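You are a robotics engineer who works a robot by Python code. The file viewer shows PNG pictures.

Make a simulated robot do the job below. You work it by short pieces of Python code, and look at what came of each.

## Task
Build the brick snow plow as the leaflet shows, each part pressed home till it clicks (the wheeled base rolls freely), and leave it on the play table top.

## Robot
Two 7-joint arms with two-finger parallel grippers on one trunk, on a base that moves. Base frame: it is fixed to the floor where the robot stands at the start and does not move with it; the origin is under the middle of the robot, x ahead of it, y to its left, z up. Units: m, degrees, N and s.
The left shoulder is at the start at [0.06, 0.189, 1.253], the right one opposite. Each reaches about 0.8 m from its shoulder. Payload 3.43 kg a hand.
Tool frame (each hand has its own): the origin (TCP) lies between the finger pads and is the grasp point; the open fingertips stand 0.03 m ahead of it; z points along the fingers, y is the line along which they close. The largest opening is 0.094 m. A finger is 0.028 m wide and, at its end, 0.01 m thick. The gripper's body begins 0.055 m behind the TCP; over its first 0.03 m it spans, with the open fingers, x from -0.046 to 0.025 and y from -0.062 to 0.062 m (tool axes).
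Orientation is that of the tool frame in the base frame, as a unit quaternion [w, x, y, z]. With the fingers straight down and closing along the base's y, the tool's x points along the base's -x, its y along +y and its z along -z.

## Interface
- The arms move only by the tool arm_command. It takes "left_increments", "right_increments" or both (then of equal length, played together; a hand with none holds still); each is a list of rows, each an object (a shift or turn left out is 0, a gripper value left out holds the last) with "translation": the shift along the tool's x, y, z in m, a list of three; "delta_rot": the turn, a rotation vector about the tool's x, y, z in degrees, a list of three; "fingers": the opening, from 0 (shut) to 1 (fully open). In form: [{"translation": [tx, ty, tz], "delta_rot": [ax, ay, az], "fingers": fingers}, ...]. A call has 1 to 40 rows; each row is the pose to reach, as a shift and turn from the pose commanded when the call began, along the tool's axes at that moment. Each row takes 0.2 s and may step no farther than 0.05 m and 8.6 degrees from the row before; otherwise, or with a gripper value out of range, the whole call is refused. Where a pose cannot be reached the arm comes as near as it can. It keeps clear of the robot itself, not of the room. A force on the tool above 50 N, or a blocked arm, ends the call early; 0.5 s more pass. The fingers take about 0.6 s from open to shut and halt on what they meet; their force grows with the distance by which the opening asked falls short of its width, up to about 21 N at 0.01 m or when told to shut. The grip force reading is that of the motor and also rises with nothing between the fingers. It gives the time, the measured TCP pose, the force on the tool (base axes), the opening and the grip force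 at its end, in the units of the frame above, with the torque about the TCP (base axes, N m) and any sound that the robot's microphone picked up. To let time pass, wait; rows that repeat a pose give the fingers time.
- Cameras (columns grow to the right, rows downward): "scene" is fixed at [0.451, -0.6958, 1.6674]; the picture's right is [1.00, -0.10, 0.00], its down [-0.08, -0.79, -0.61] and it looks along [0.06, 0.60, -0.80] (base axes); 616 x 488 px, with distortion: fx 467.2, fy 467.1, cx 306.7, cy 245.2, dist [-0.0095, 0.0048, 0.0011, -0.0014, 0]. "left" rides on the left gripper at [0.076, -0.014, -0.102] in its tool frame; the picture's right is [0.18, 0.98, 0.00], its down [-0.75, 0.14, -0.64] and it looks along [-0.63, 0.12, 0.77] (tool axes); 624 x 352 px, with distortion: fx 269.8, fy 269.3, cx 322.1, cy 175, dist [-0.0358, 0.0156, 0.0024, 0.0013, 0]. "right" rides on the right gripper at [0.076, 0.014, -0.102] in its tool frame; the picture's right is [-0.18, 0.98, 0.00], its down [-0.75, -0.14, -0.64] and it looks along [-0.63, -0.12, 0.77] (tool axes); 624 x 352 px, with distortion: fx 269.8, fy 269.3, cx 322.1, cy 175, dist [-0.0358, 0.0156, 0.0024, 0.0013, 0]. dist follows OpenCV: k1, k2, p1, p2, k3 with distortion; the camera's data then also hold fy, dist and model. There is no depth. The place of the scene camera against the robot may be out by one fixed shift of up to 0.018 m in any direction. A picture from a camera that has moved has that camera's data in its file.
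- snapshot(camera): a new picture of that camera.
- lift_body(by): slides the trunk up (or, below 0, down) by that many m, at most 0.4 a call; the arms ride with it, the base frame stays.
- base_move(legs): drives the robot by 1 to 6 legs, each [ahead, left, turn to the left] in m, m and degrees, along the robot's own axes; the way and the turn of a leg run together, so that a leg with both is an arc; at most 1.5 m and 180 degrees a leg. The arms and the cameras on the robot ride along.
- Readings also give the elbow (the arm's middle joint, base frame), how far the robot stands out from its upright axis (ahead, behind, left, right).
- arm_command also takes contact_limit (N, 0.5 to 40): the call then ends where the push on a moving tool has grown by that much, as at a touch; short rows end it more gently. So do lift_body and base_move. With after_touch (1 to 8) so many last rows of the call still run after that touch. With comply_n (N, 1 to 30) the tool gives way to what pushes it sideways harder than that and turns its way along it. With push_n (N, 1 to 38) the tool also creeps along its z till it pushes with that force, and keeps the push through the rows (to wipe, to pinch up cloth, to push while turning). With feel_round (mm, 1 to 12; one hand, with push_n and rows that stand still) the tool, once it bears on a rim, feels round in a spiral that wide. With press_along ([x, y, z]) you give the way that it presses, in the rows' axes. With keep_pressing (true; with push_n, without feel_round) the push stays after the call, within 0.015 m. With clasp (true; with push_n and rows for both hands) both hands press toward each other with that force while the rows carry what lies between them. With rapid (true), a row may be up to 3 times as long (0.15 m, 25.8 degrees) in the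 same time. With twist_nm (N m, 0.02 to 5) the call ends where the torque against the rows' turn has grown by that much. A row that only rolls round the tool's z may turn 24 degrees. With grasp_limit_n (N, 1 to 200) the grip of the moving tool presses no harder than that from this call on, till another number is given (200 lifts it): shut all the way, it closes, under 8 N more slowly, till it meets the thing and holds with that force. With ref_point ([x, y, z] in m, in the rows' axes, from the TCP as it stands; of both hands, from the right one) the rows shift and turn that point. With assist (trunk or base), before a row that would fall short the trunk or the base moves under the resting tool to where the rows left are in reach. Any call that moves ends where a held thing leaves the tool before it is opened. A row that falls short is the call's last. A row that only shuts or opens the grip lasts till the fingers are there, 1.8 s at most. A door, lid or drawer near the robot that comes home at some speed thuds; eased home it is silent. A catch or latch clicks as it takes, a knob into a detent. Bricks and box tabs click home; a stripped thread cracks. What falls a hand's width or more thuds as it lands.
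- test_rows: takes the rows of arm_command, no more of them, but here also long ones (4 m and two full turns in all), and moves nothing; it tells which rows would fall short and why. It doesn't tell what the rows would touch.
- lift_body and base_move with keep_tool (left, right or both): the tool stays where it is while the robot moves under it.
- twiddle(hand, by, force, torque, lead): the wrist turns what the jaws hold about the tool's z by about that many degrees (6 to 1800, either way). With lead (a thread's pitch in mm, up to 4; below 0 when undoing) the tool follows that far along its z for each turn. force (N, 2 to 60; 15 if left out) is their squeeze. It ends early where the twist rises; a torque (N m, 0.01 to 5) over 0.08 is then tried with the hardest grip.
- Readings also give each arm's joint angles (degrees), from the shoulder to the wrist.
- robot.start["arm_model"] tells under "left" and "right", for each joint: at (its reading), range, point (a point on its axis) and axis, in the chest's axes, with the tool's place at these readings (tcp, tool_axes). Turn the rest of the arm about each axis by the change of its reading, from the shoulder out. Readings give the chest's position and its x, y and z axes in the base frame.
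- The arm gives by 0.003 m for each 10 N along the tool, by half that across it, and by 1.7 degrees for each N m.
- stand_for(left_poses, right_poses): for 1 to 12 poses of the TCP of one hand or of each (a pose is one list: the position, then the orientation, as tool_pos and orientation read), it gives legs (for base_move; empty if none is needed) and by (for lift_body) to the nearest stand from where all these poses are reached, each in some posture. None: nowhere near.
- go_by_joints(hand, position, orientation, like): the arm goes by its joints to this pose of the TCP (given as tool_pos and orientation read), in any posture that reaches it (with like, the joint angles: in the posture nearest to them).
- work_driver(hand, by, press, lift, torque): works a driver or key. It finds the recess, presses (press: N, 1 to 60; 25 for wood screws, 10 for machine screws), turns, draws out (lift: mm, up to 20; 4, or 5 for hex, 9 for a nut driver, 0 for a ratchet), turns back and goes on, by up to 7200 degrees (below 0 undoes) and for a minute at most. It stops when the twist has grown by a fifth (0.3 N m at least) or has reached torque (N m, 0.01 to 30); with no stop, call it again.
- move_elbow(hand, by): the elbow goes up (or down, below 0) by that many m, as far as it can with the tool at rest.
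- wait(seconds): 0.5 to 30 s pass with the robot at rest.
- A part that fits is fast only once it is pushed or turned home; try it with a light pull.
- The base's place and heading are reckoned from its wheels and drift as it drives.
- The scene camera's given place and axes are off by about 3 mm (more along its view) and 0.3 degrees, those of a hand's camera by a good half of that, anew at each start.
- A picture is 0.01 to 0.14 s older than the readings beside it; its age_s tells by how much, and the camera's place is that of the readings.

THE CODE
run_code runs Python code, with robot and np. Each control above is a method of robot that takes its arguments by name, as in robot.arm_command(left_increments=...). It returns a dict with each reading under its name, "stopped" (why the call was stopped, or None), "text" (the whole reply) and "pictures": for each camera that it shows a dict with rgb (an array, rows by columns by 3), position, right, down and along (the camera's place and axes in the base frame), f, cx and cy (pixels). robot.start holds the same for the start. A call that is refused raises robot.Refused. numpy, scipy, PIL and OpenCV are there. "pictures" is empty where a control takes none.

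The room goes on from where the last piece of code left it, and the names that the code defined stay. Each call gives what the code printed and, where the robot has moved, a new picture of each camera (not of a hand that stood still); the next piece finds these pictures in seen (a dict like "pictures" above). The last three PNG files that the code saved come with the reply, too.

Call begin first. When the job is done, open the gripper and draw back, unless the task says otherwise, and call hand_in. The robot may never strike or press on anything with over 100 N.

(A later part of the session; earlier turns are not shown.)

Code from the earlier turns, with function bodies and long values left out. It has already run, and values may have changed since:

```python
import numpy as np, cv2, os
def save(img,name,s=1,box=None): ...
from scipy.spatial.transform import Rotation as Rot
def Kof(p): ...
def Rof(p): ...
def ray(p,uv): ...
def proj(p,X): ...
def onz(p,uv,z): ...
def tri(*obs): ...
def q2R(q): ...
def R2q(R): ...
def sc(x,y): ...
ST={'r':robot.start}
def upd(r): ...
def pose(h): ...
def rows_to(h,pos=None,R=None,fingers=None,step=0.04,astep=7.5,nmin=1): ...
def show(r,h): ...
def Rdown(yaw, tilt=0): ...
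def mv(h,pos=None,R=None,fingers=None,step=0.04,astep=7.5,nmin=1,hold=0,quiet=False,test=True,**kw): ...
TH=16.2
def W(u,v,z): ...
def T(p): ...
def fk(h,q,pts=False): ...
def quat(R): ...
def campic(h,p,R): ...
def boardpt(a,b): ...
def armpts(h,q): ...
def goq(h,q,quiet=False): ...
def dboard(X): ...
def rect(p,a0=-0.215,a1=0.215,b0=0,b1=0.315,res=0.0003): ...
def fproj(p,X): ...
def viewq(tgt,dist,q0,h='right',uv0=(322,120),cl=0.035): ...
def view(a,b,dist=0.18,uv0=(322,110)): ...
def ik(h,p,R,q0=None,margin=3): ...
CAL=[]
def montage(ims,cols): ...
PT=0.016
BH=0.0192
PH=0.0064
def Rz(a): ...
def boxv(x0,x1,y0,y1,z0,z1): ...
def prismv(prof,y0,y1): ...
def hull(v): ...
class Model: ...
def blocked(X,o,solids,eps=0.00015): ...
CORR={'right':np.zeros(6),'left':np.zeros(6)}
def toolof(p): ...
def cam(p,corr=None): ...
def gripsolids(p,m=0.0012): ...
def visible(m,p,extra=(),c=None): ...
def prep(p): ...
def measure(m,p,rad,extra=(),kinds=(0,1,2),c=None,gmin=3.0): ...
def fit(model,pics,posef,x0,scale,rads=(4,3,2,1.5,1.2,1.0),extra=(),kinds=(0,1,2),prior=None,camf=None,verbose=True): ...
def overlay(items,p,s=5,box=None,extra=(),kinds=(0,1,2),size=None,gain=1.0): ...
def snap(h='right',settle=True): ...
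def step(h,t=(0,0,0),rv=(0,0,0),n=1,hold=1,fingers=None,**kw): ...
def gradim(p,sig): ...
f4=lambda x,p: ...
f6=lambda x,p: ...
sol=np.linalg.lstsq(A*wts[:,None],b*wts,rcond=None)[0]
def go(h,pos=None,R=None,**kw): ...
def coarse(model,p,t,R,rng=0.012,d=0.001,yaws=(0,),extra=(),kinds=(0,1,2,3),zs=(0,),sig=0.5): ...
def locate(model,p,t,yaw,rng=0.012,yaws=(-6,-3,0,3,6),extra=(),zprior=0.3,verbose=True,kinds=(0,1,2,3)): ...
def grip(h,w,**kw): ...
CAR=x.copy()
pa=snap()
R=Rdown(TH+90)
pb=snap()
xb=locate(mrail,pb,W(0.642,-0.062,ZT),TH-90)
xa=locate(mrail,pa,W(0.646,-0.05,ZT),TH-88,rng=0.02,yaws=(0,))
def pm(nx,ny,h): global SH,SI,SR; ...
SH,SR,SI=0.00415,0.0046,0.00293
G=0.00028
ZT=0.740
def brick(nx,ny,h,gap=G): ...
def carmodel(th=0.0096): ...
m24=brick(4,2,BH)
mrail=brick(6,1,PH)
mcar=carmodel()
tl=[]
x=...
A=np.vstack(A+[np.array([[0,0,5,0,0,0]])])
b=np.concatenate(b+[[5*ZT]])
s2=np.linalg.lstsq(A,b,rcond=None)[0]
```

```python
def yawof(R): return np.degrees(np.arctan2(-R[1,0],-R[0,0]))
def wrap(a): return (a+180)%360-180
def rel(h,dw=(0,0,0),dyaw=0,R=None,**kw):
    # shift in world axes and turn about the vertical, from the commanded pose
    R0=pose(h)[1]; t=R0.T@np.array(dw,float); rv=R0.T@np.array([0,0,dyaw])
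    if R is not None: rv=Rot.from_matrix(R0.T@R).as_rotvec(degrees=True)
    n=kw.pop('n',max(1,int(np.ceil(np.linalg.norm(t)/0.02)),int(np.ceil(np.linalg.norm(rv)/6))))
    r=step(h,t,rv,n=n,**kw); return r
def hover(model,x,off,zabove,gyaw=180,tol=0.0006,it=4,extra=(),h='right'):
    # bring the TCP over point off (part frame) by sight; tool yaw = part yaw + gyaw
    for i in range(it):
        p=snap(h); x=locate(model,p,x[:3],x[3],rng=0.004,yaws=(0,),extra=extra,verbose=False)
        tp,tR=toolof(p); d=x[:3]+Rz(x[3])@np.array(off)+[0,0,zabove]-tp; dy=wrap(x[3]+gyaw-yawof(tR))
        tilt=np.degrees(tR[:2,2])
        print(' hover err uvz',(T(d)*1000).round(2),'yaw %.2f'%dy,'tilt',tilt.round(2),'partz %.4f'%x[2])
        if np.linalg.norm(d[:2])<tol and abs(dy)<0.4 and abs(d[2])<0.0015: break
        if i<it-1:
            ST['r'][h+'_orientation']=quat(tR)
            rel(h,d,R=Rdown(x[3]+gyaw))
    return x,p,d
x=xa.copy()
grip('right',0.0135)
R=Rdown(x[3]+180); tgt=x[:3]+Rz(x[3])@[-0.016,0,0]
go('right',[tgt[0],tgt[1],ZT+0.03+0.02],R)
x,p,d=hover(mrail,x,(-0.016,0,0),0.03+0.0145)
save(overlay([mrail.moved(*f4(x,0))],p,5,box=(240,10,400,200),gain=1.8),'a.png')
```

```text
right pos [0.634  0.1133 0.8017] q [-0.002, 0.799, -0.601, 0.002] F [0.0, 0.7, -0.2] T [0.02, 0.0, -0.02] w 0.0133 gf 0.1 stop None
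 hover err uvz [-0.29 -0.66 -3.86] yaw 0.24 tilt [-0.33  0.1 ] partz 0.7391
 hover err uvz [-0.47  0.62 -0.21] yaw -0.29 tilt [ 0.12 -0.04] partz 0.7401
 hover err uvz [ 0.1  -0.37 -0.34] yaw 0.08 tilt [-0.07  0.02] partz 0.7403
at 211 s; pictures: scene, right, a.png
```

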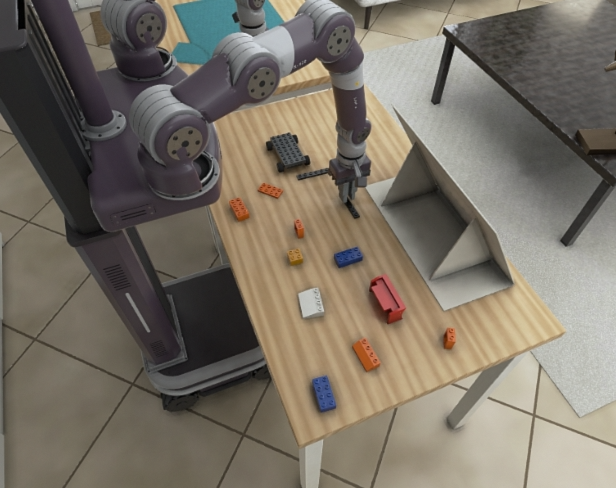

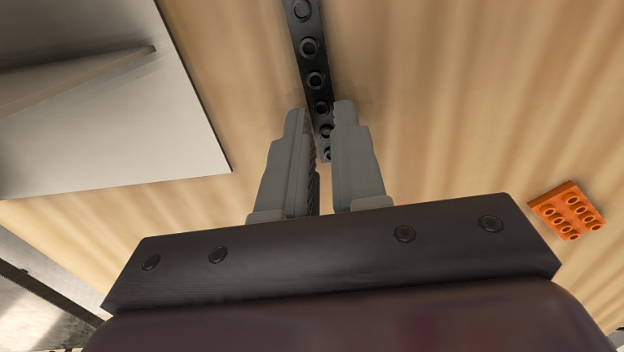

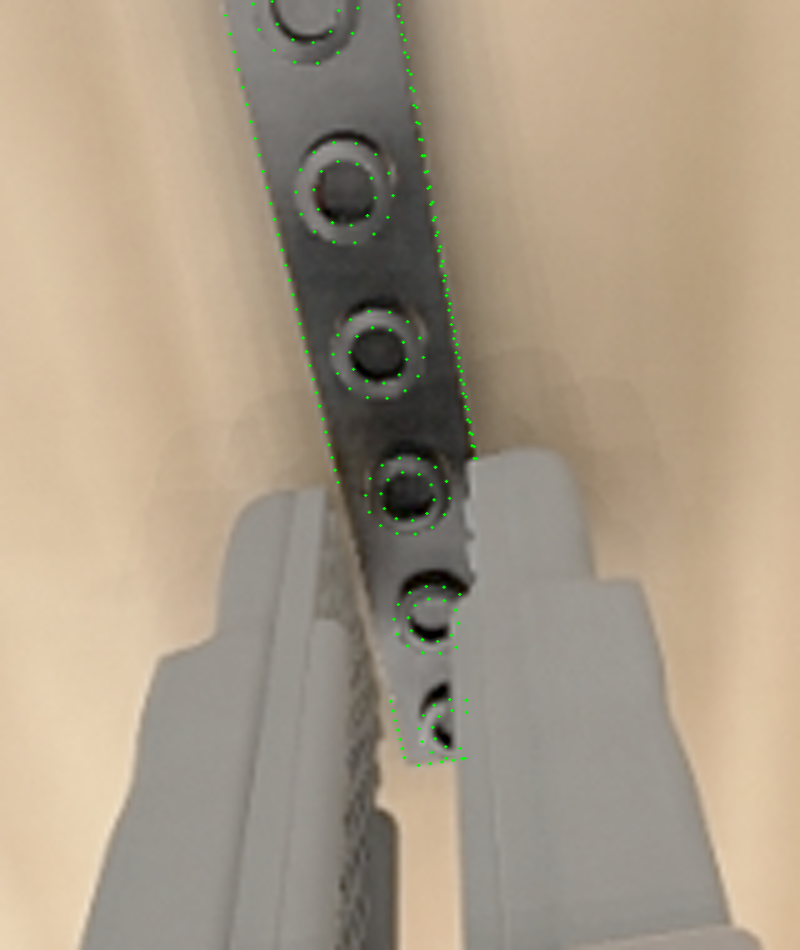

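```python
def fingermodel(w):
    m=Model()
    for s in (1,-1):
        for x in (0.014,-0.014): m.line((x,s*w/2,0.03),(x,s*w/2,0.0),ds=0.001)
        m.line((0.014,s*w/2,0.03),(-0.014,s*w/2,0.03),ds=0.001); m.line((0.014,s*w/2,0.03),(0.014,s*(w/2+0.01),0.03),ds=0.001); m.line((0.014,s*(w/2+.01),0.03),(0.014,s*(w/2+0.01),0.0),ds=0.001)
    return m
def drawpts(p,X,box,s=8,gain=1.5):
    q=fproj(cam(p),X); im=p['rgb'][box[1]:box[3],box[0]:box[2]]; im=(255*(im/255.)**(1/gain)).astype(np.uint8)
    im=cv2.resize(im,None,fx=s,fy=s,interpolation=cv2.INTER_CUBIC)
    for u,v in q: cv2.circle(im,(int(round(((u-box[0]+.5)*s-.5)*8)),int(round(((v-box[1]+.5)*s-.5)*8))),9,(255,0,0),-1,cv2.LINE_AA,3)
    return im
save(drawpts(p,fingermodel(p['w']).moved(*toolof(p)).X,(270,85,380,180)),'a.png')
save(drawpts(pb,fingermodel(pb['w']).moved(*toolof(pb)).X,(190,70,470,190),5),'b.png')
```

```text
at 211 s; pictures: a.png, b.png
```

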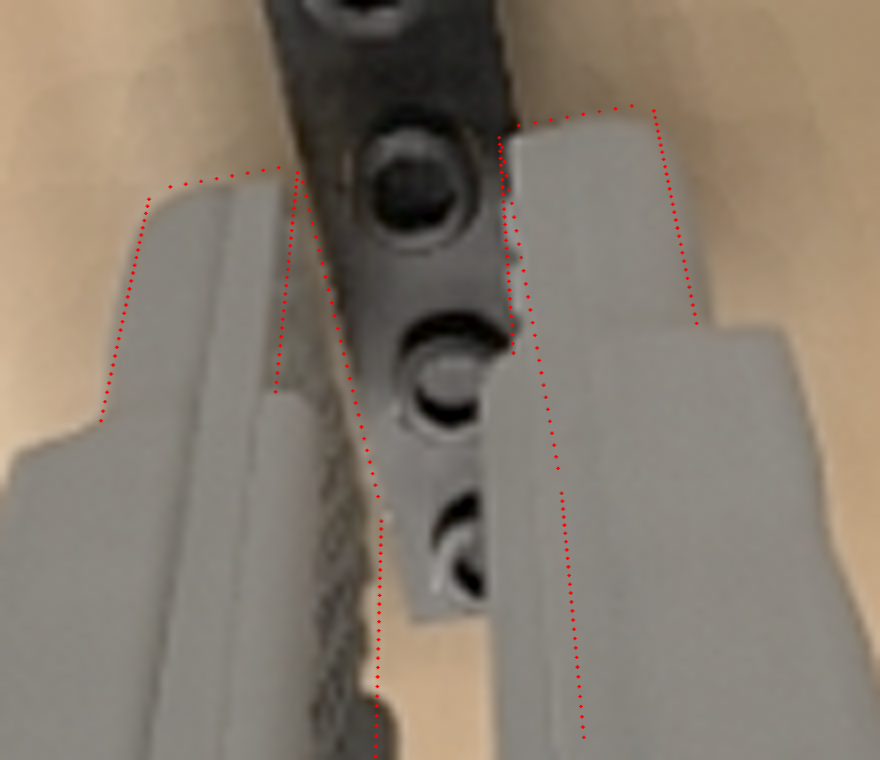

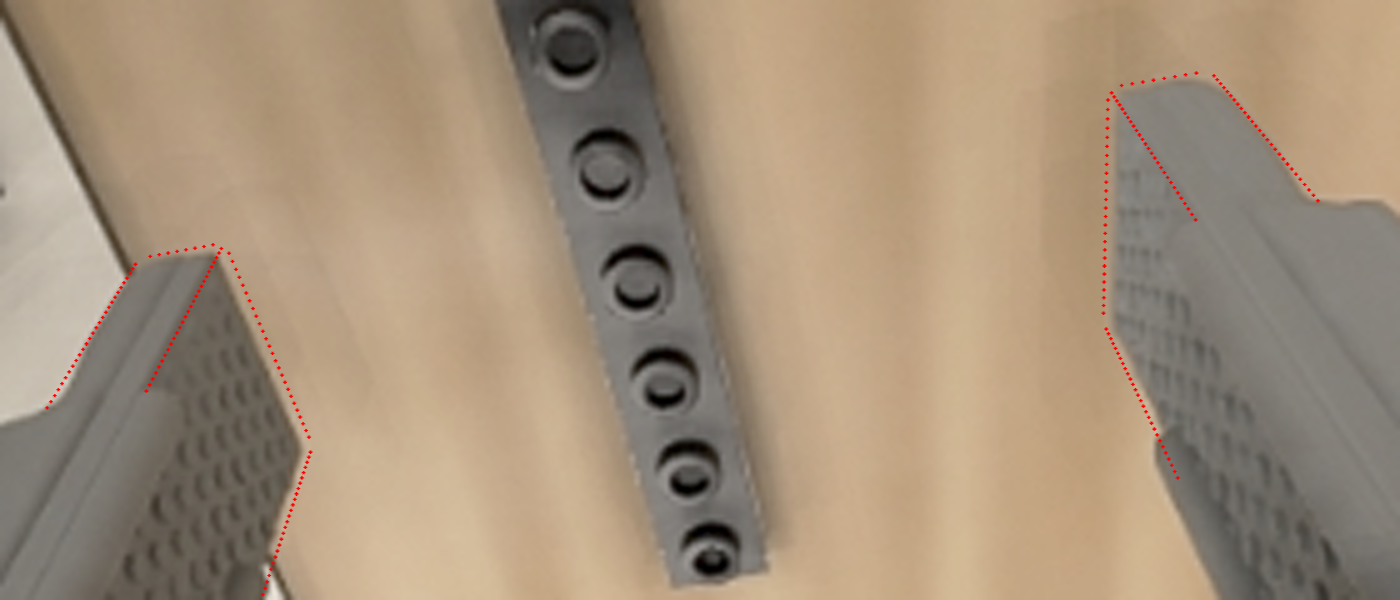

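```python
def gripsolids(p,m=0.001):
    if p.get('hand') not in CORR: return []
    tp,tR=toolof(p); w=p['w']/2; g=Model()
    for s in (1,-1):
        g.solid(boxv(-0.0145,0.0145,*sorted((s*(w-0.0003),s*(w+0.0115))),-0.01,0.0305),False)
        g.solid(np.array([[x,s*y,z] for x in (0.0155,-0.0155) for y,z in [(w-0.002,0.002),(w+0.016,0.002),(w-0.002,-0.06),(w+0.022,-0.06)]]),False)
    g.solid(boxv(-0.046,0.027,-0.065,0.065,-0.09,-0.053),False)
    return g.moved(tp,tR).solids
r=step('right',(0,0,0.0105),n=21,contact_limit=2.5); show(r,'right')
grip('right',0.0)
p=snap(); x=locate(mrail,p,x[:3],x[3],rng=0.003); tp,tR=toolof(p); print('part in tool',tR.T@(x[:3]-tp)*1000)
r=step('right',(0,0,-0.006),n=3); show(r,'right')
```

```text
right pos [0.63   0.1517 0.7765] q [0.0, 0.81, -0.587, 0.001] F [0.4, 0.2, 2.4] T [0.02, -0.03, 0.01] w 0.0133 gf 0.1 stop None
right pos [0.6301 0.1516 0.7768] q [0.001, 0.809, -0.587, 0.0] F [-0.2, -0.4, 4.0] T [-0.03, 0.07, -0.03] w 0.0089 gf 21.3 stop None
 fit n [210] mad [0.24]
 score 0.57 uvz [646.7 -48.4 740.5] yaw -88.42
part in tool [17.0383 -0.2038 36.4341]
right pos [0.6279 0.1504 0.7806] q [-0.001, 0.81, -0.587, 0.002] F [-0.4, -0.2, 1.1] T [0.01, 0.01, -0.02] w 0.0086 gf 20.9 stop None
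at 218 s; pictures: scene, right
```

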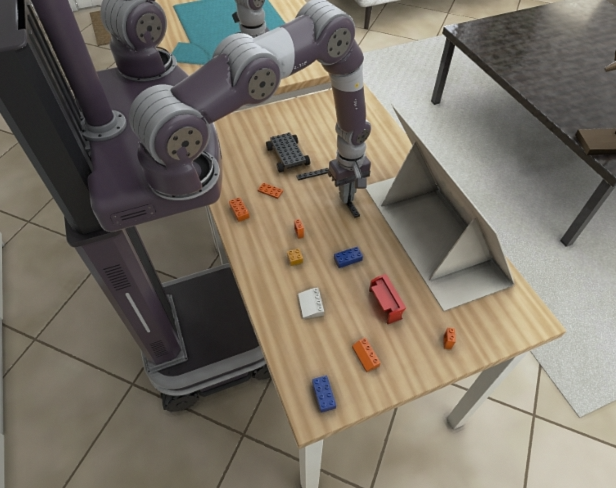

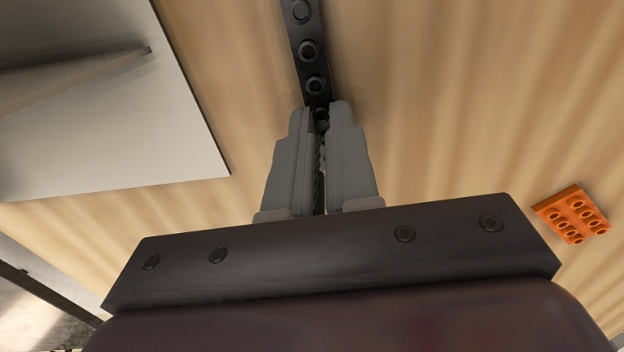

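```python
def nominalR(gyaw): return Rdown(gyaw).T   # part axes in the tool frame when tool yaw = part yaw + gyaw
def inhand(model,p,t0,gyaw,x0=None,prior=(0.01,0.01,3,0.3,3,0.3),extra=(),verbose=True,kinds=(0,1,2,3),rads=(2,1.5,1.2,1,0.8)):
    Rn=nominalR(gyaw)
    def pf(x,p):
        tp,tR=toolof(p); return tp+tR@x[:3],tR@Rot.from_rotvec([x[4],x[5],x[3]],degrees=True).as_matrix()@Rn
    x=fit(model,p if isinstance(p,list) else [p],pf,np.r_[t0,0,0,0] if x0 is None else x0,[1e-3]*3+[1]*3,rads=rads,prior=prior,extra=extra,kinds=kinds,verbose=verbose)
    if verbose: print(' in hand mm',(x[:3]*1000).round(2),'yaw,roll,pitch',x[3:].round(2))
    return x,pf
step('right',(0,0,-0.05),n=5)
p=snap(); hx,pf=inhand(mrail,p,[0.017,-0.0002,0.0364],180)
save(overlay([mrail.moved(*pf(hx,p))],p,6,box=(260,0,380,140),gain=1.8),'a.png')
HX=hx
```

```text
fit n [212] mad [0.15]
 in hand mm [17.11 -0.3  36.37] yaw,roll,pitch [0.32 1.06 0.26]
at 220 s; pictures: scene, right, a.png
```

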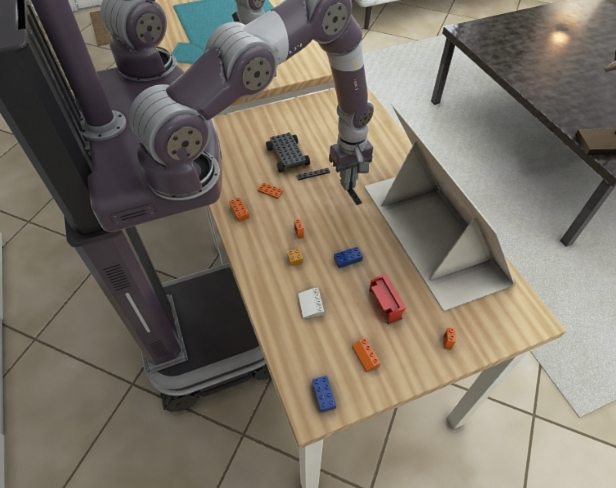

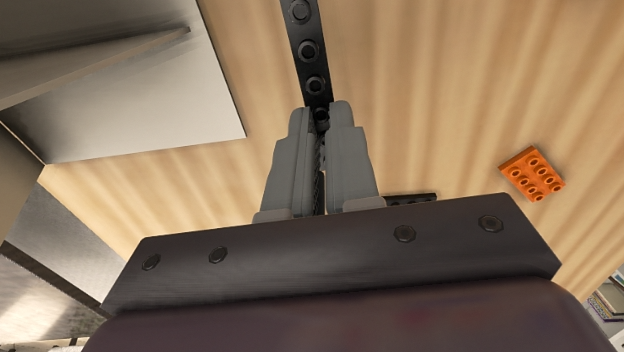

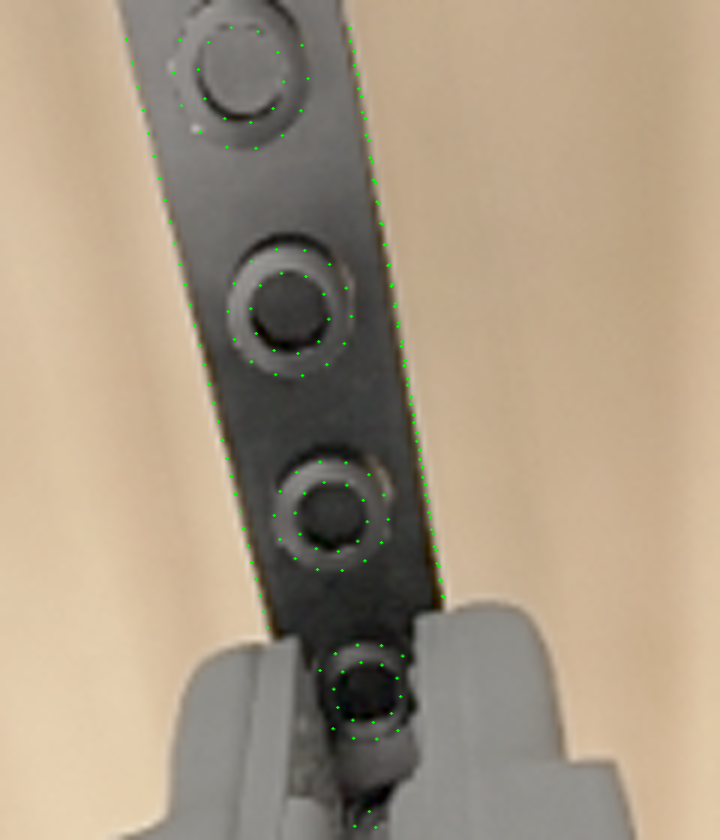

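```python
ASM=mcar
def carfit(p,x0,extra=(),rng=0.004,verbose=False,model=None):
    return locate(ASM if model is None else model,p,x0[:3],x0[3],rng=rng,yaws=(0,) if rng<0.005 else (-3,0,3),extra=extra,verbose=verbose,zprior=0.5)
def errs(model,p,hx,gyaw,tgt,tyaw,rng=0.004,prior=(0.01,0.01,3,0.3,3,1),verbose=True):
    global CAR
    hx,pf=inhand(model,p,None,gyaw,x0=hx,prior=prior,verbose=False,rads=(1.2,1,0.8))
    ht,hR=pf(hx,p); held=model.moved(ht,hR)
    CAR=carfit(p,CAR,held.solids,rng)
    Rc=Rz(CAR[3]); e=Rc.T@(ht-CAR[:3])-np.array(tgt); ey=wrap(np.degrees(np.arctan2(hR[1,0],hR[0,0]))-CAR[3]-tyaw)
    tl=np.degrees(Rc.T@hR[:,2])[:2]
    if verbose: print(' part-target (car x,y,z) mm',(e*1000).round(2),'yaw %.2f'%ey,'lean',tl.round(2),'| hand',(hx[:3]*1000).round(2),hx[3:].round(2),'| car',(T(CAR[:3])*1000).round(1),'%.2f'%(CAR[3]-TH))
    return e,ey,hx,held,ht
def align(model,hx,gyaw,tgt,tyaw,above,tol=0.00035,ytol=0.25,it=7,rng=0.004,**kw):
    for i in range(it):
        p=snap(); e,ey,hx,held,ht=errs(model,p,hx,gyaw,tgt,tyaw,rng if i==0 else 0.003,**kw)
        tp,tR=toolof(p); tilt=np.degrees(np.linalg.norm(tR[:2,2]))
        if np.linalg.norm(e[:2])<tol and abs(ey)<ytol and abs(e[2]-above)<0.0012 and tilt<0.45: break
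        if i==it-1: print('not converged'); break
        d=-Rz(CAR[3])@(e-[0,0,above])
        if abs(d[2])<0.0006: d[2]=0
        rv=np.array([0,0,-ey if abs(ey)>ytol*0.6 else 0.])
        if tilt>0.3: rv+=np.degrees(np.cross(tR[:,2],[0,0,-1.]))*0.8
        d=d-np.cross(np.radians(rv),ht-tp)
        n=max(1,int(np.ceil(np.linalg.norm(d)/0.01)))
        r=step('right',tR.T@d,tR.T@rv,n=n)
        if r['stopped']: print(r['stopped']); break
    return e,ey,hx,held,p
def approach(hx,gyaw,tgt,tyaw,above,zsafe=None):
    Rp=Rz(CAR[3]+tyaw); R=Rdown(CAR[3]+tyaw+gyaw); pos=CAR[:3]+Rz(CAR[3])@np.array(tgt)+[0,0,above]-R@hx[:3]
    if zsafe: go('right',[pos[0],pos[1],max(zsafe,pos[2])],R,step=0.03)
    go('right',pos,R,step=0.015)
tgt=(0.048,0.024,0)
approach(hx,180,tgt,0,0.02,zsafe=0.84)
p=snap(); e,ey,hx,held,ht=errs(mrail,p,hx,180,tgt,0,rng=0.007)
save(overlay([ASM.moved(*f4(CAR,0)),held],p,4,box=(230,0,500,230),gain=1.6),'a.png')
```

```text
part-target (car x,y,z) mm [-0.48  0.31 18.86] yaw -0.01 lean [ 0.   -1.09] | hand [17.13 -0.26 36.37] [0.15 1.04 0.21] | car [561.1 193.4 771.9] -90.11
at 223 s; pictures: scene, right, a.png
```

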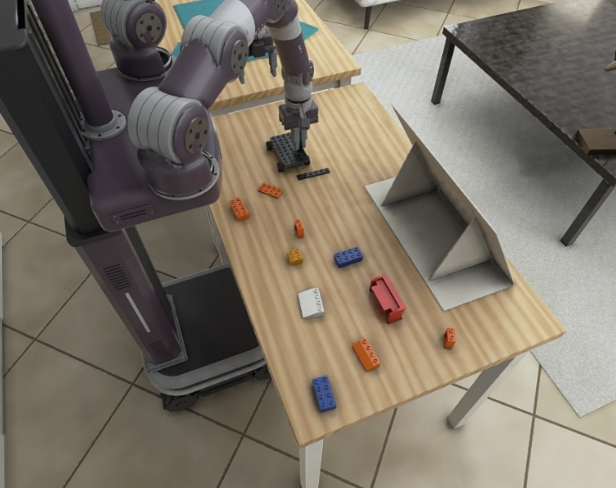

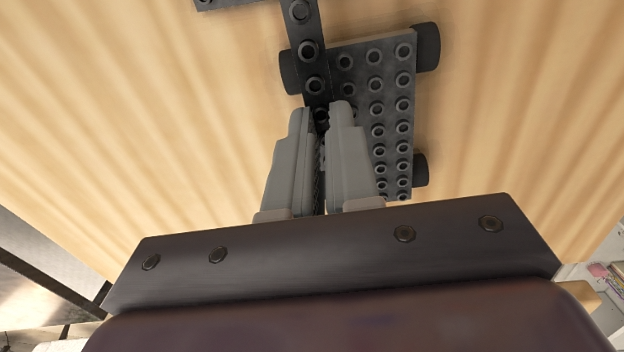

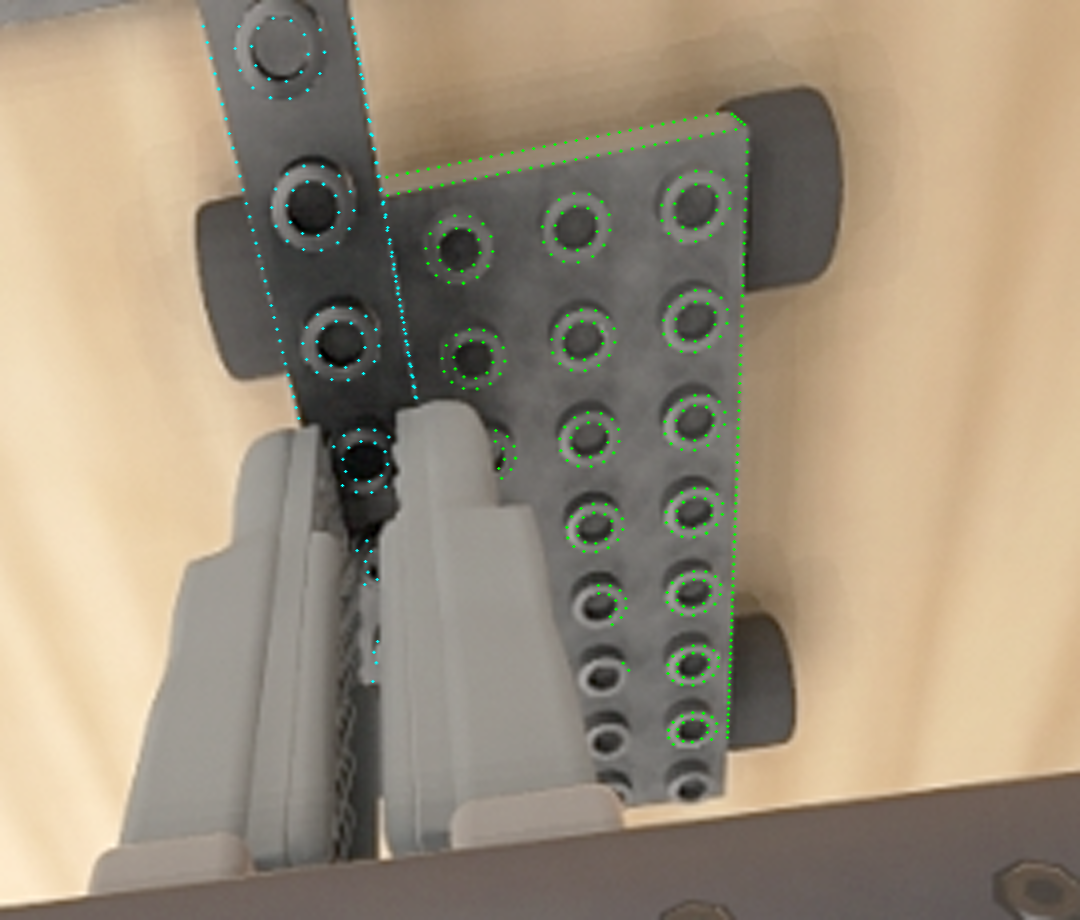

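```python
e,ey,hx,held,p=align(mrail,hx,180,tgt,0,0.006)
def extras(r):
    known=('left_','right_','left ','right ','clock','text','stopped','pictures','trunk','robot x','stands','chest')
    return {k:v for k,v in r.items() if not k.startswith(known)}
r=step('right',(0,0,0.007),n=14,contact_limit=3); show(r,'right'); print(extras(r))
p=snap(); e,ey,hx,held,ht=errs(mrail,p,hx,180,tgt,0,rng=0.003); print(ST['r']['right_contact_force'])
save(overlay([ASM.moved(*f4(CAR,0)),held],p,4,box=(230,0,500,230),gain=1.6),'a.png')
```

```text
part-target (car x,y,z) mm [-0.44  0.28 18.88] yaw -0.01 lean [-0.   -1.08] | hand [17.14 -0.24 36.36] [0.13 1.03 0.22] | car [561.1 193.4 771.9] -90.10
 part-target (car x,y,z) mm [-0.74  0.45  5.83] yaw 0.27 lean [-0.13 -0.95] | hand [17.17 -0.11 36.34] [-0.13  1.    0.31] | car [561.  193.8 773.8] -90.20
 part-target (car x,y,z) mm [0.3  0.42 5.  ] yaw -0.24 lean [-0.24 -1.  ] | hand [17.18 -0.12 36.32] [-0.13  0.98  0.38] | car [560.3 193.4 772. ] -90.04
 part-target (car x,y,z) mm [ 0.42 -0.44  6.54] yaw -0.18 lean [-0.24 -0.85] | hand [17.21 -0.12 36.28] [-0.15  0.96  0.39] | car [561.2 193.9 772.9] -90.24
 part-target (car x,y,z) mm [0.56 0.18 6.7 ] yaw 0.29 lean [-0.46 -0.84] | hand [17.22 -0.13 36.27] [-0.14  0.96  0.49] | car [560.  192.9 773. ] -90.10
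 part-target (car x,y,z) mm [-0.58 -0.1   5.78] yaw -0.19 lean [-0.55 -0.83] | hand [17.26 -0.1  36.27] [-0.19  0.95  0.6 ] | car [561.8 193.9 772.8] -90.18
 part-target (car x,y,z) mm [ 0.44 -0.01  5.75] yaw -0.18 lean [-0.59 -0.75] | hand [17.28 -0.11 36.25] [-0.18  0.93  0.64] | car [561.  193.5 771.4] -90.14
not converged
right pos [0.5174 0.3217 0.8123] q [0.002, 0.797, -0.604, -0.001] F [0.5, 0.8, 0.6] T [0.01, -0.01, -0.04] w 0.0086 gf 20.6 stop stopped in row 10 (right hand): the force on the tool changed by as much as was asked; the commanded pose now lies on the row's line, as far along as the tool got
{}
 part-target (car x,y,z) mm [-0.03 -0.23  2.87] yaw 0.20 lean [-0.35 -0.7 ] | hand [17.22 -0.13 36.24] [-0.17  0.93  0.42] | car [560.3 194.3 773.5] -90.51
[1.4, 0.3, -0.6]
at 233 s; pictures: scene, right, a.png
```

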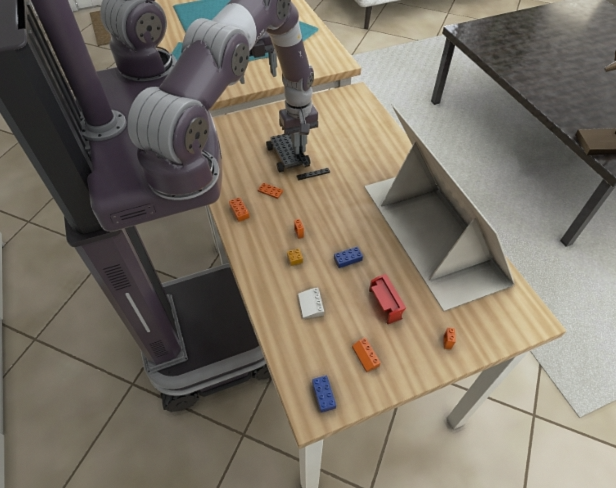

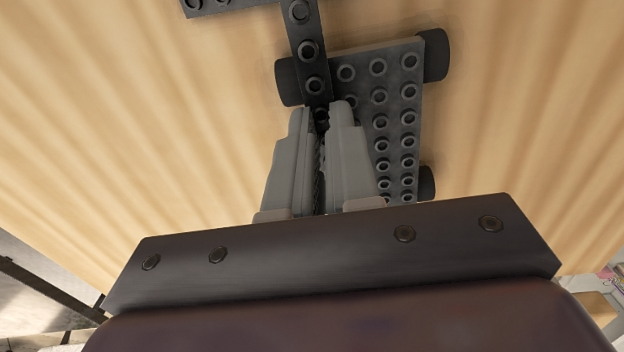

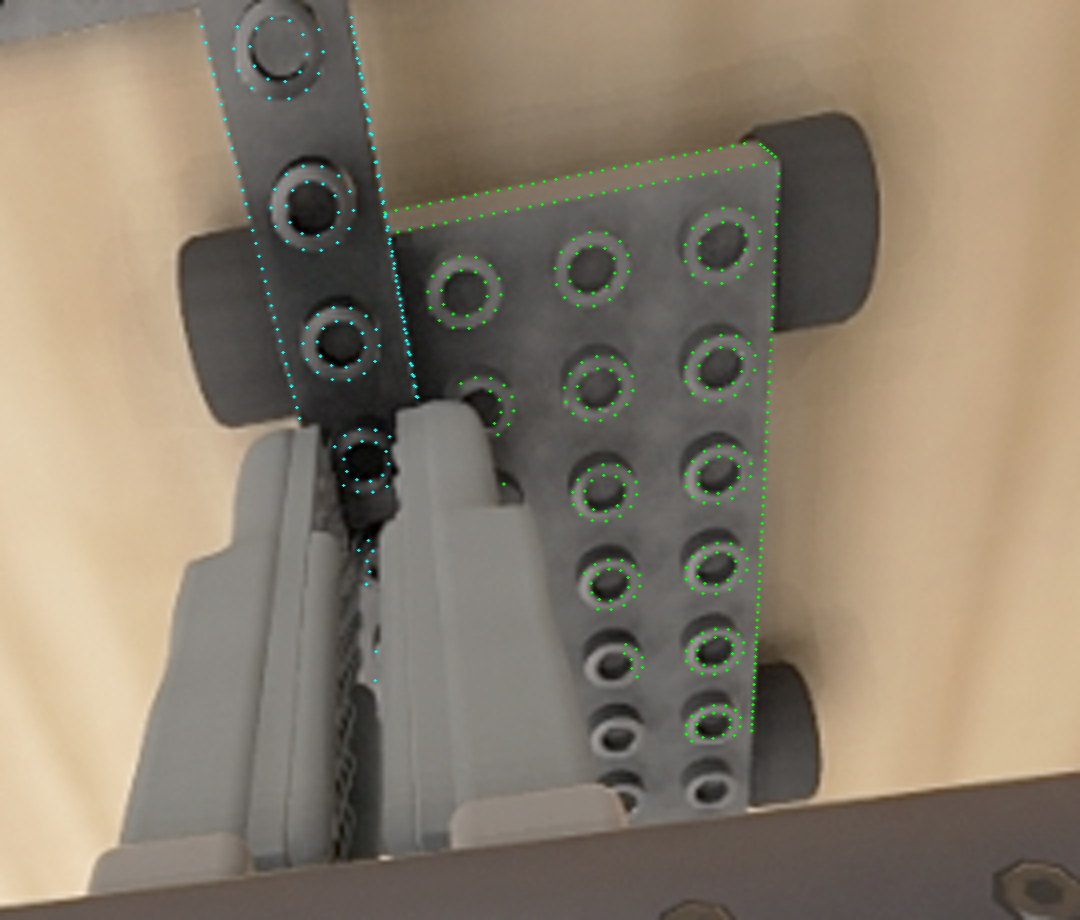

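```python
def press(h,F,n=8,**kw):
    r=upd(robot.arm_command(**{h+'_increments':[{'translation':[0,0,0]}]*n},push_n=F,**kw)); show(r,h); print(extras(r)); return r
r=press('right',15); print(r['text'])
p=snap(); e,ey,hx,held,ht=errs(mrail,p,hx,180,tgt,0,rng=0.003); print(ST['r']['right_contact_force'])
```

```text
right pos [0.5167 0.3209 0.8081] q [0.001, 0.797, -0.604, 0.0] F [-1.6, -2.0, 15.4] T [-0.07, 0.0, 0.0] w 0.0086 gf 21.1 stop None
{'heard': 'click'}
clock: 234.3
left_tool_pos: [0.4148, 0.5201, 0.92]
left_orientation: [0.001, 0.6, 0.8, 0.002]
left_contact_force: [0.4, -0.1, 0.3]
left_mean force: [0.07, 0.15, -0.1]
left_wrist_torque: [0.0, 0.0, 0.04]
left_gripper_width: 0.0854
left_grasp_force: 0.0
left_joint angles: [24.9, 32.1, 20.6, 115.5, 0.1, 11.5, -114.8]
left_elbow: [0.3459, 0.4601, 1.3842]
right_tool_pos: [0.5167, 0.3209, 0.8081]
right_orientation: [0.001, 0.797, -0.604, 0.0]
right_contact_force: [-1.6, -2.0, 15.4]
right_mean force: [-1.07, -0.32, 11.89]
right_wrist_torque: [-0.07, 0.0, 0.0]
right_gripper_width: 0.0086
right_grasp_force: 21.1
right_joint angles: [-41.1, 71.6, -1.6, 87.9, 0.4, 22.1, -49.0]
right_elbow: [0.4441, 0.21, 1.2515]
right joints allow a turn about the tool's z of: [220.0, -120.0]
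trunk travel left (down, up): [-0.752, 0.238]
robot x, y, heading: [0.1666, 0.1093, 16.1]
stands out: [0.45, 0.248, 0.429, 0.28]
chest position: [0.1647, 0.1108, 1.1795]
chest axes: [[0.9612, 0.2759, -0.0003], [-0.2759, 0.9612, -0.0012], [0.0, 0.0013, 1.0]]
heard: click
 part-target (car x,y,z) mm [-0.14  0.08 -0.42] yaw 0.00 lean [-0.26 -0.82] | hand [17.16 -0.25 36.23] [0.03 0.9  0.38] | car [562.1 193.6 773.4] -90.58
[-1.6, -0.4, 14.9]
at 235 s; pictures: scene, right
```

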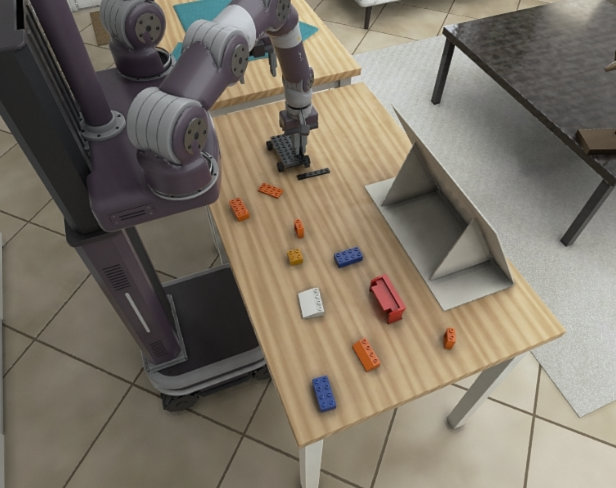

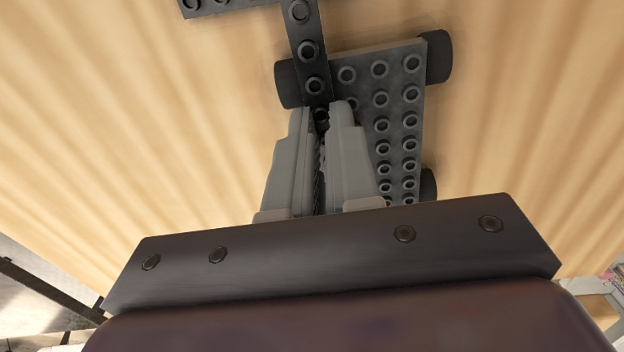

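```python
def unload(h='right',to=2.5):
    for i in range(4):
        F=upd(robot.wait(seconds=0.5))[h+'_contact_force'][2]
        if F<to+1: break
        step(h,(0,0,-min(0.006,(F-to)*0.00027)),n=2)
    return F
def release(w0,dw=0.006,up=0.04,h='right'):
    print('F',unload(h)); grip(h,w0-0.001); grip(h,w0+dw)
    r=step(h,(0,0,-0.01),n=4,hold=0); r=step(h,(0,0,-(up-0.01)),n=3); show(r,h)
release(0.009,0.005,0.03)
grip('right',0.094)
ASM=ASM+mrail.moved(np.array(tgt),np.eye(3))
p=snap(); CAR=carfit(p,CAR,verbose=True)
save(overlay([ASM.moved(*f4(CAR,0))],p,4,box=(230,0,500,230),gain=1.6),'a.png')
```

```text
F 1.7
right pos [0.5173 0.3196 0.8082] q [0.002, 0.799, -0.601, 0.0] F [0.2, -1.6, 3.0] T [-0.01, 0.05, -0.03] w 0.0092 gf 2.7 stop None
right pos [0.5175 0.3197 0.8074] q [-0.002, 0.799, -0.601, -0.004] F [0.9, 0.4, -0.1] T [-0.02, -0.03, -0.01] w 0.0153 gf 2.6 stop None
right pos [0.5166 0.3198 0.8379] q [-0.002, 0.799, -0.601, -0.004] F [-0.1, -0.1, 0.0] T [0.0, 0.01, 0.02] w 0.0144 gf 0.0 stop None
right pos [0.5166 0.3201 0.838 ] q [-0.001, 0.799, -0.601, -0.003] F [-0.3, 0.4, -0.4] T [0.02, 0.01, 0.01] w 0.094 gf 0.1 stop None
 fit n [1335] mad [0.13]
 score 0.61 uvz [560.8 193.8 773.1] yaw -90.16
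at 243 s; pictures: scene, right, a.png
```

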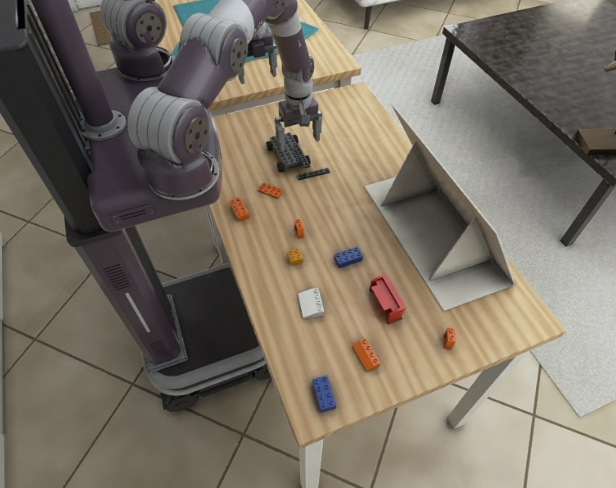

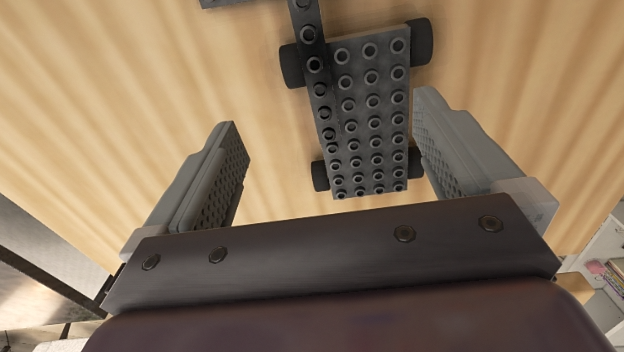

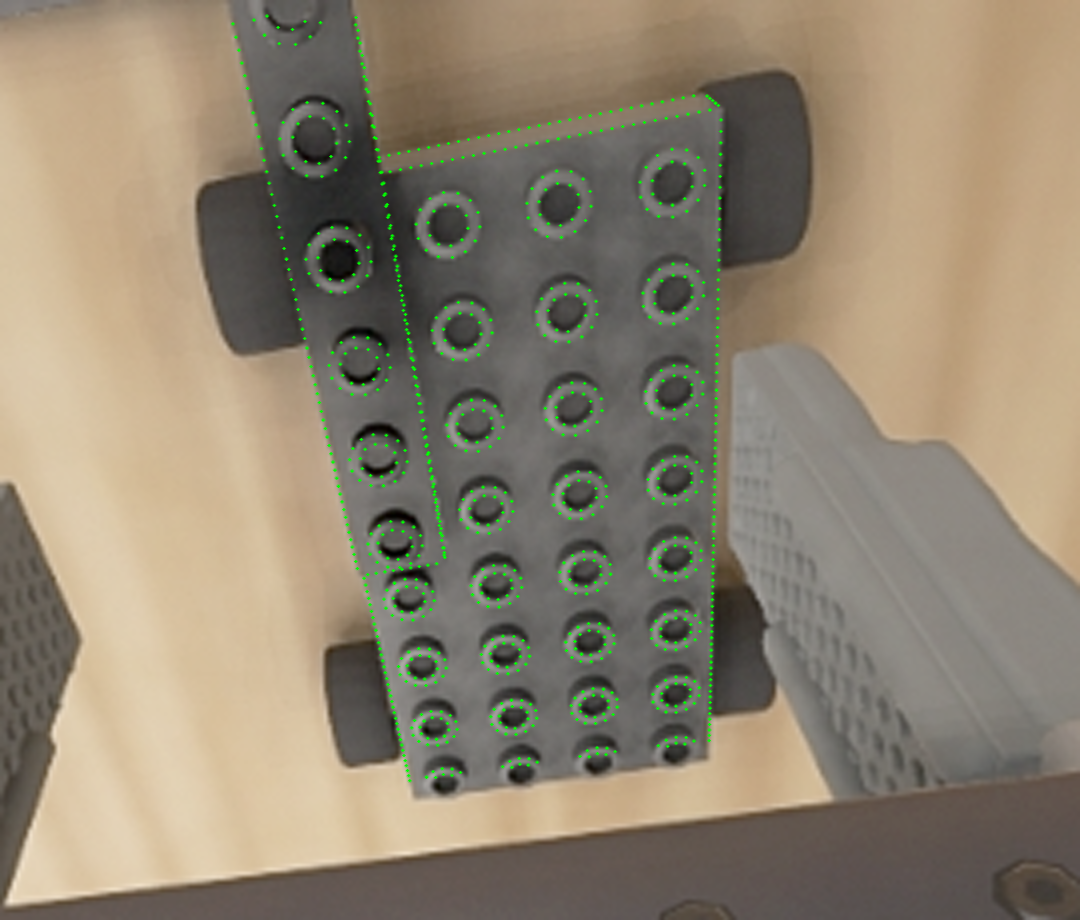

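```python
go('right',W(0.60,0.085,0.835),Rdown(TH))
p=snap(); x=locate(mrail,p,W(0.603,0.087,ZT),TH,rng=0.02,extra=ASM.moved(*f4(CAR,0)).solids)
save(overlay([mrail.moved(*f4(x,0)),ASM.moved(*f4(CAR,0))],p,4,box=(230,0,500,230),gain=1.6),'a.png')
```

```text
fit n [310] mad [0.17]
 score 0.69 uvz [600.8  96.5 739.6] yaw -2.72
at 247 s; pictures: scene, right, a.png
```

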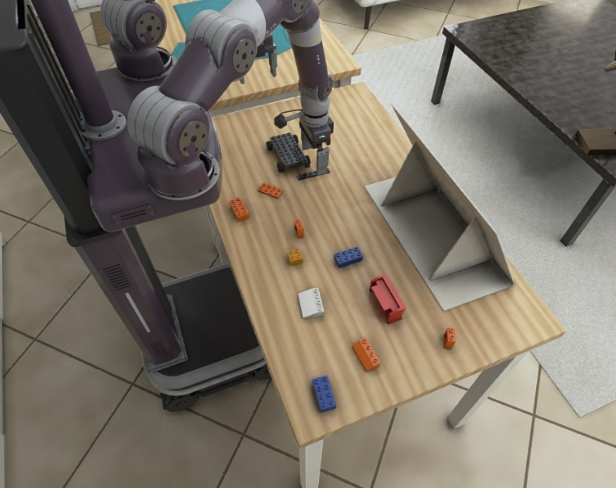

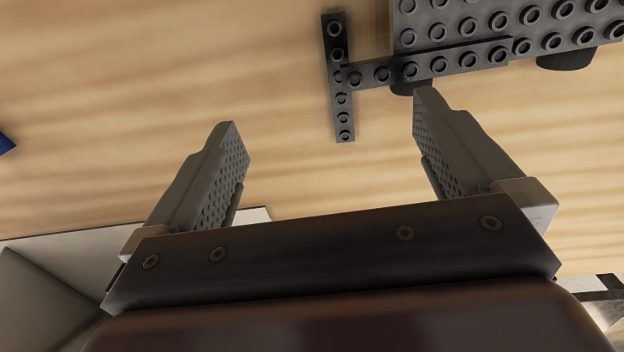

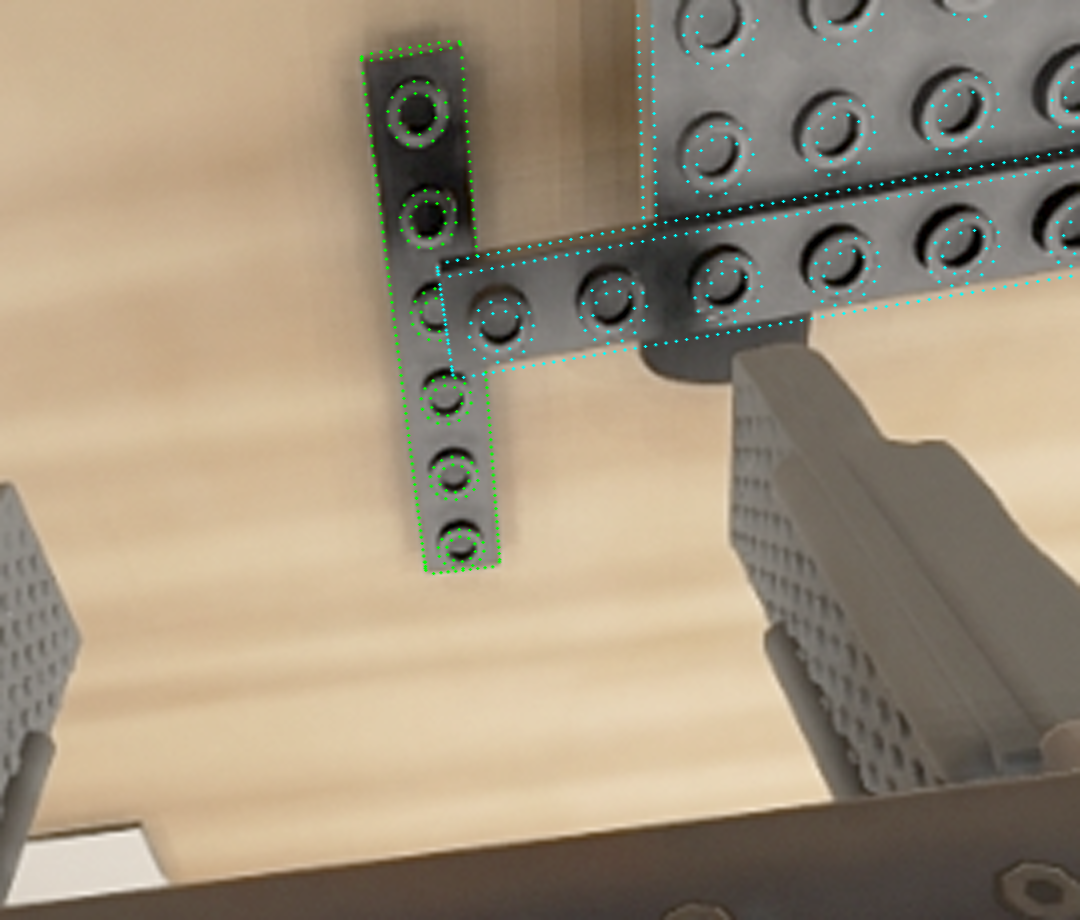

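```python
x[3]=x[3]+180   # part +x toward the camera
grip('right',0.0135)
ex=ASM.moved(*f4(CAR,0)).solids
R=Rdown(x[3]+180); tg=x[:3]+Rz(x[3])@[-0.016,0,0]; print(T(tg))
go('right',[tg[0],tg[1],0.83],R)
go('right',[tg[0],tg[1],ZT+0.03+0.018],R,step=0.01,contact_limit=4)
x,p,d=hover(mrail,x,(-0.016,0,0),0.03+0.0145,extra=ex)
save(overlay([mrail.moved(*f4(x,0))],p,5,box=(240,0,400,200),gain=1.8,extra=ex),'a.png')
```

```text
right pos [0.5506 0.2498 0.8355] q [-0.002, -0.141, 0.99, -0.002] F [0.0, -0.5, 0.7] T [0.01, -0.02, 0.05] w 0.0143 gf 0.1 stop None
[0.6168 0.0958 0.7396]
 hover err uvz [ 0.41  1.   -3.33] yaw -0.34 tilt [-0.01  0.07] partz 0.7400
 hover err uvz [ 1.39 -0.1  -0.35] yaw 0.17 tilt [-0.04  0.04] partz 0.7403
 hover err uvz [-0.22  0.5   0.75] yaw 0.14 tilt [ 0.38 -0.07] partz 0.7404
at 254 s; pictures: scene, right, a.png
```

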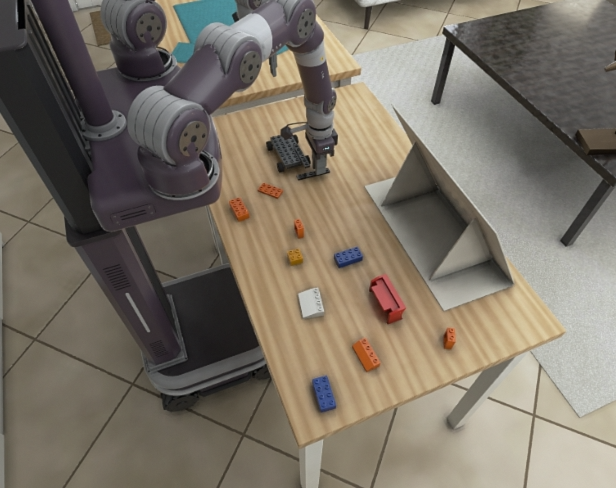

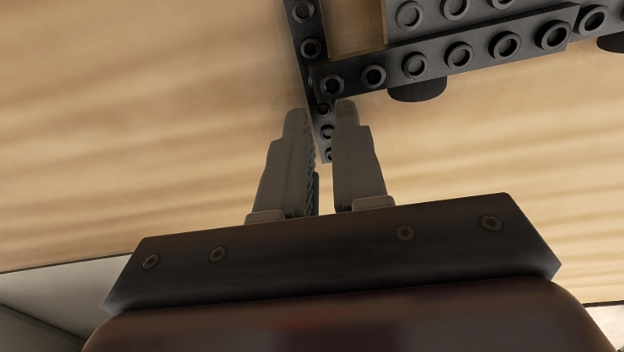

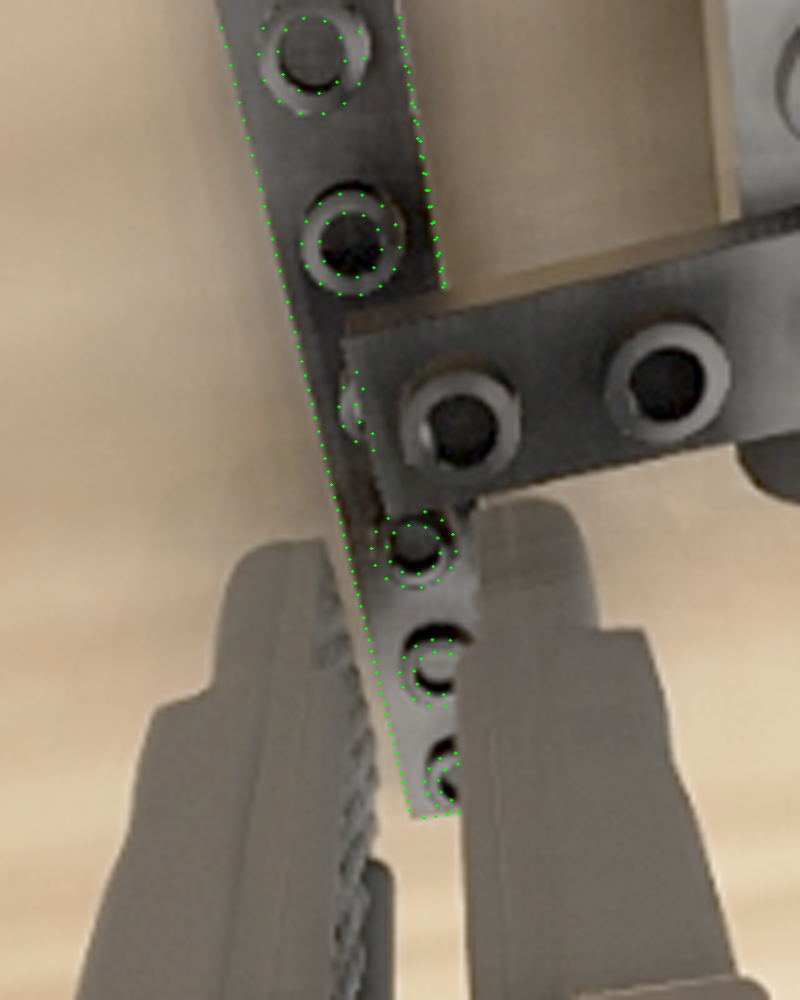

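```python
r=step('right',(0,0,0.0095),n=19,contact_limit=2.5); show(r,'right')
r=grip('right',0.0)
assert 0.0075<r['right_gripper_width']<0.0105
r=step('right',(0,0,-0.008),n=3); show(r,'right')
r=rel('right',W(0,-0.035,0),n=5); show(r,'right')
r=step('right',(0,0,-0.055),n=5)
p=snap(); hx,pf=inhand(mrail,p,[0.017,-0.0002,0.0364],180,rads=(3,2,1.5,1.2,1,0.8))
save(overlay([mrail.moved(*pf(hx,p))],p,6,box=(260,0,380,140),gain=1.8),'a.png')
```

```text
right pos [0.5683 0.264  0.7766] q [0.003, -0.116, 0.993, -0.001] F [-0.1, 0.4, 0.6] T [0.01, 0.0, 0.03] w 0.0143 gf 0.0 stop stopped in row 18 (right hand): the force on the tool changed by as much as was asked; the commanded pose now lies on the row's line, as far along as the tool got
right pos [0.5678 0.2641 0.7768] q [0.003, -0.116, 0.993, -0.001] F [-0.1, 0.4, 0.2] T [-0.02, 0.03, 0.0] w 0.0085 gf 21.5 stop None
right pos [0.5676 0.2638 0.7859] q [0.003, -0.116, 0.993, -0.001] F [0.0, -0.3, 0.0] T [-0.03, 0.03, 0.0] w 0.0085 gf 20.8 stop None
right pos [0.5792 0.23   0.7852] q [0.003, -0.116, 0.993, -0.001] F [-0.8, -0.2, 0.0] T [0.01, 0.04, 0.03] w 0.0085 gf 21.3 stop None
 fit n [212] mad [0.15]
 in hand mm [16.7  -0.39 36.35] yaw,roll,pitch [-0.26  1.1   0.22]
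at 263 s; pictures: scene, right, a.png
```

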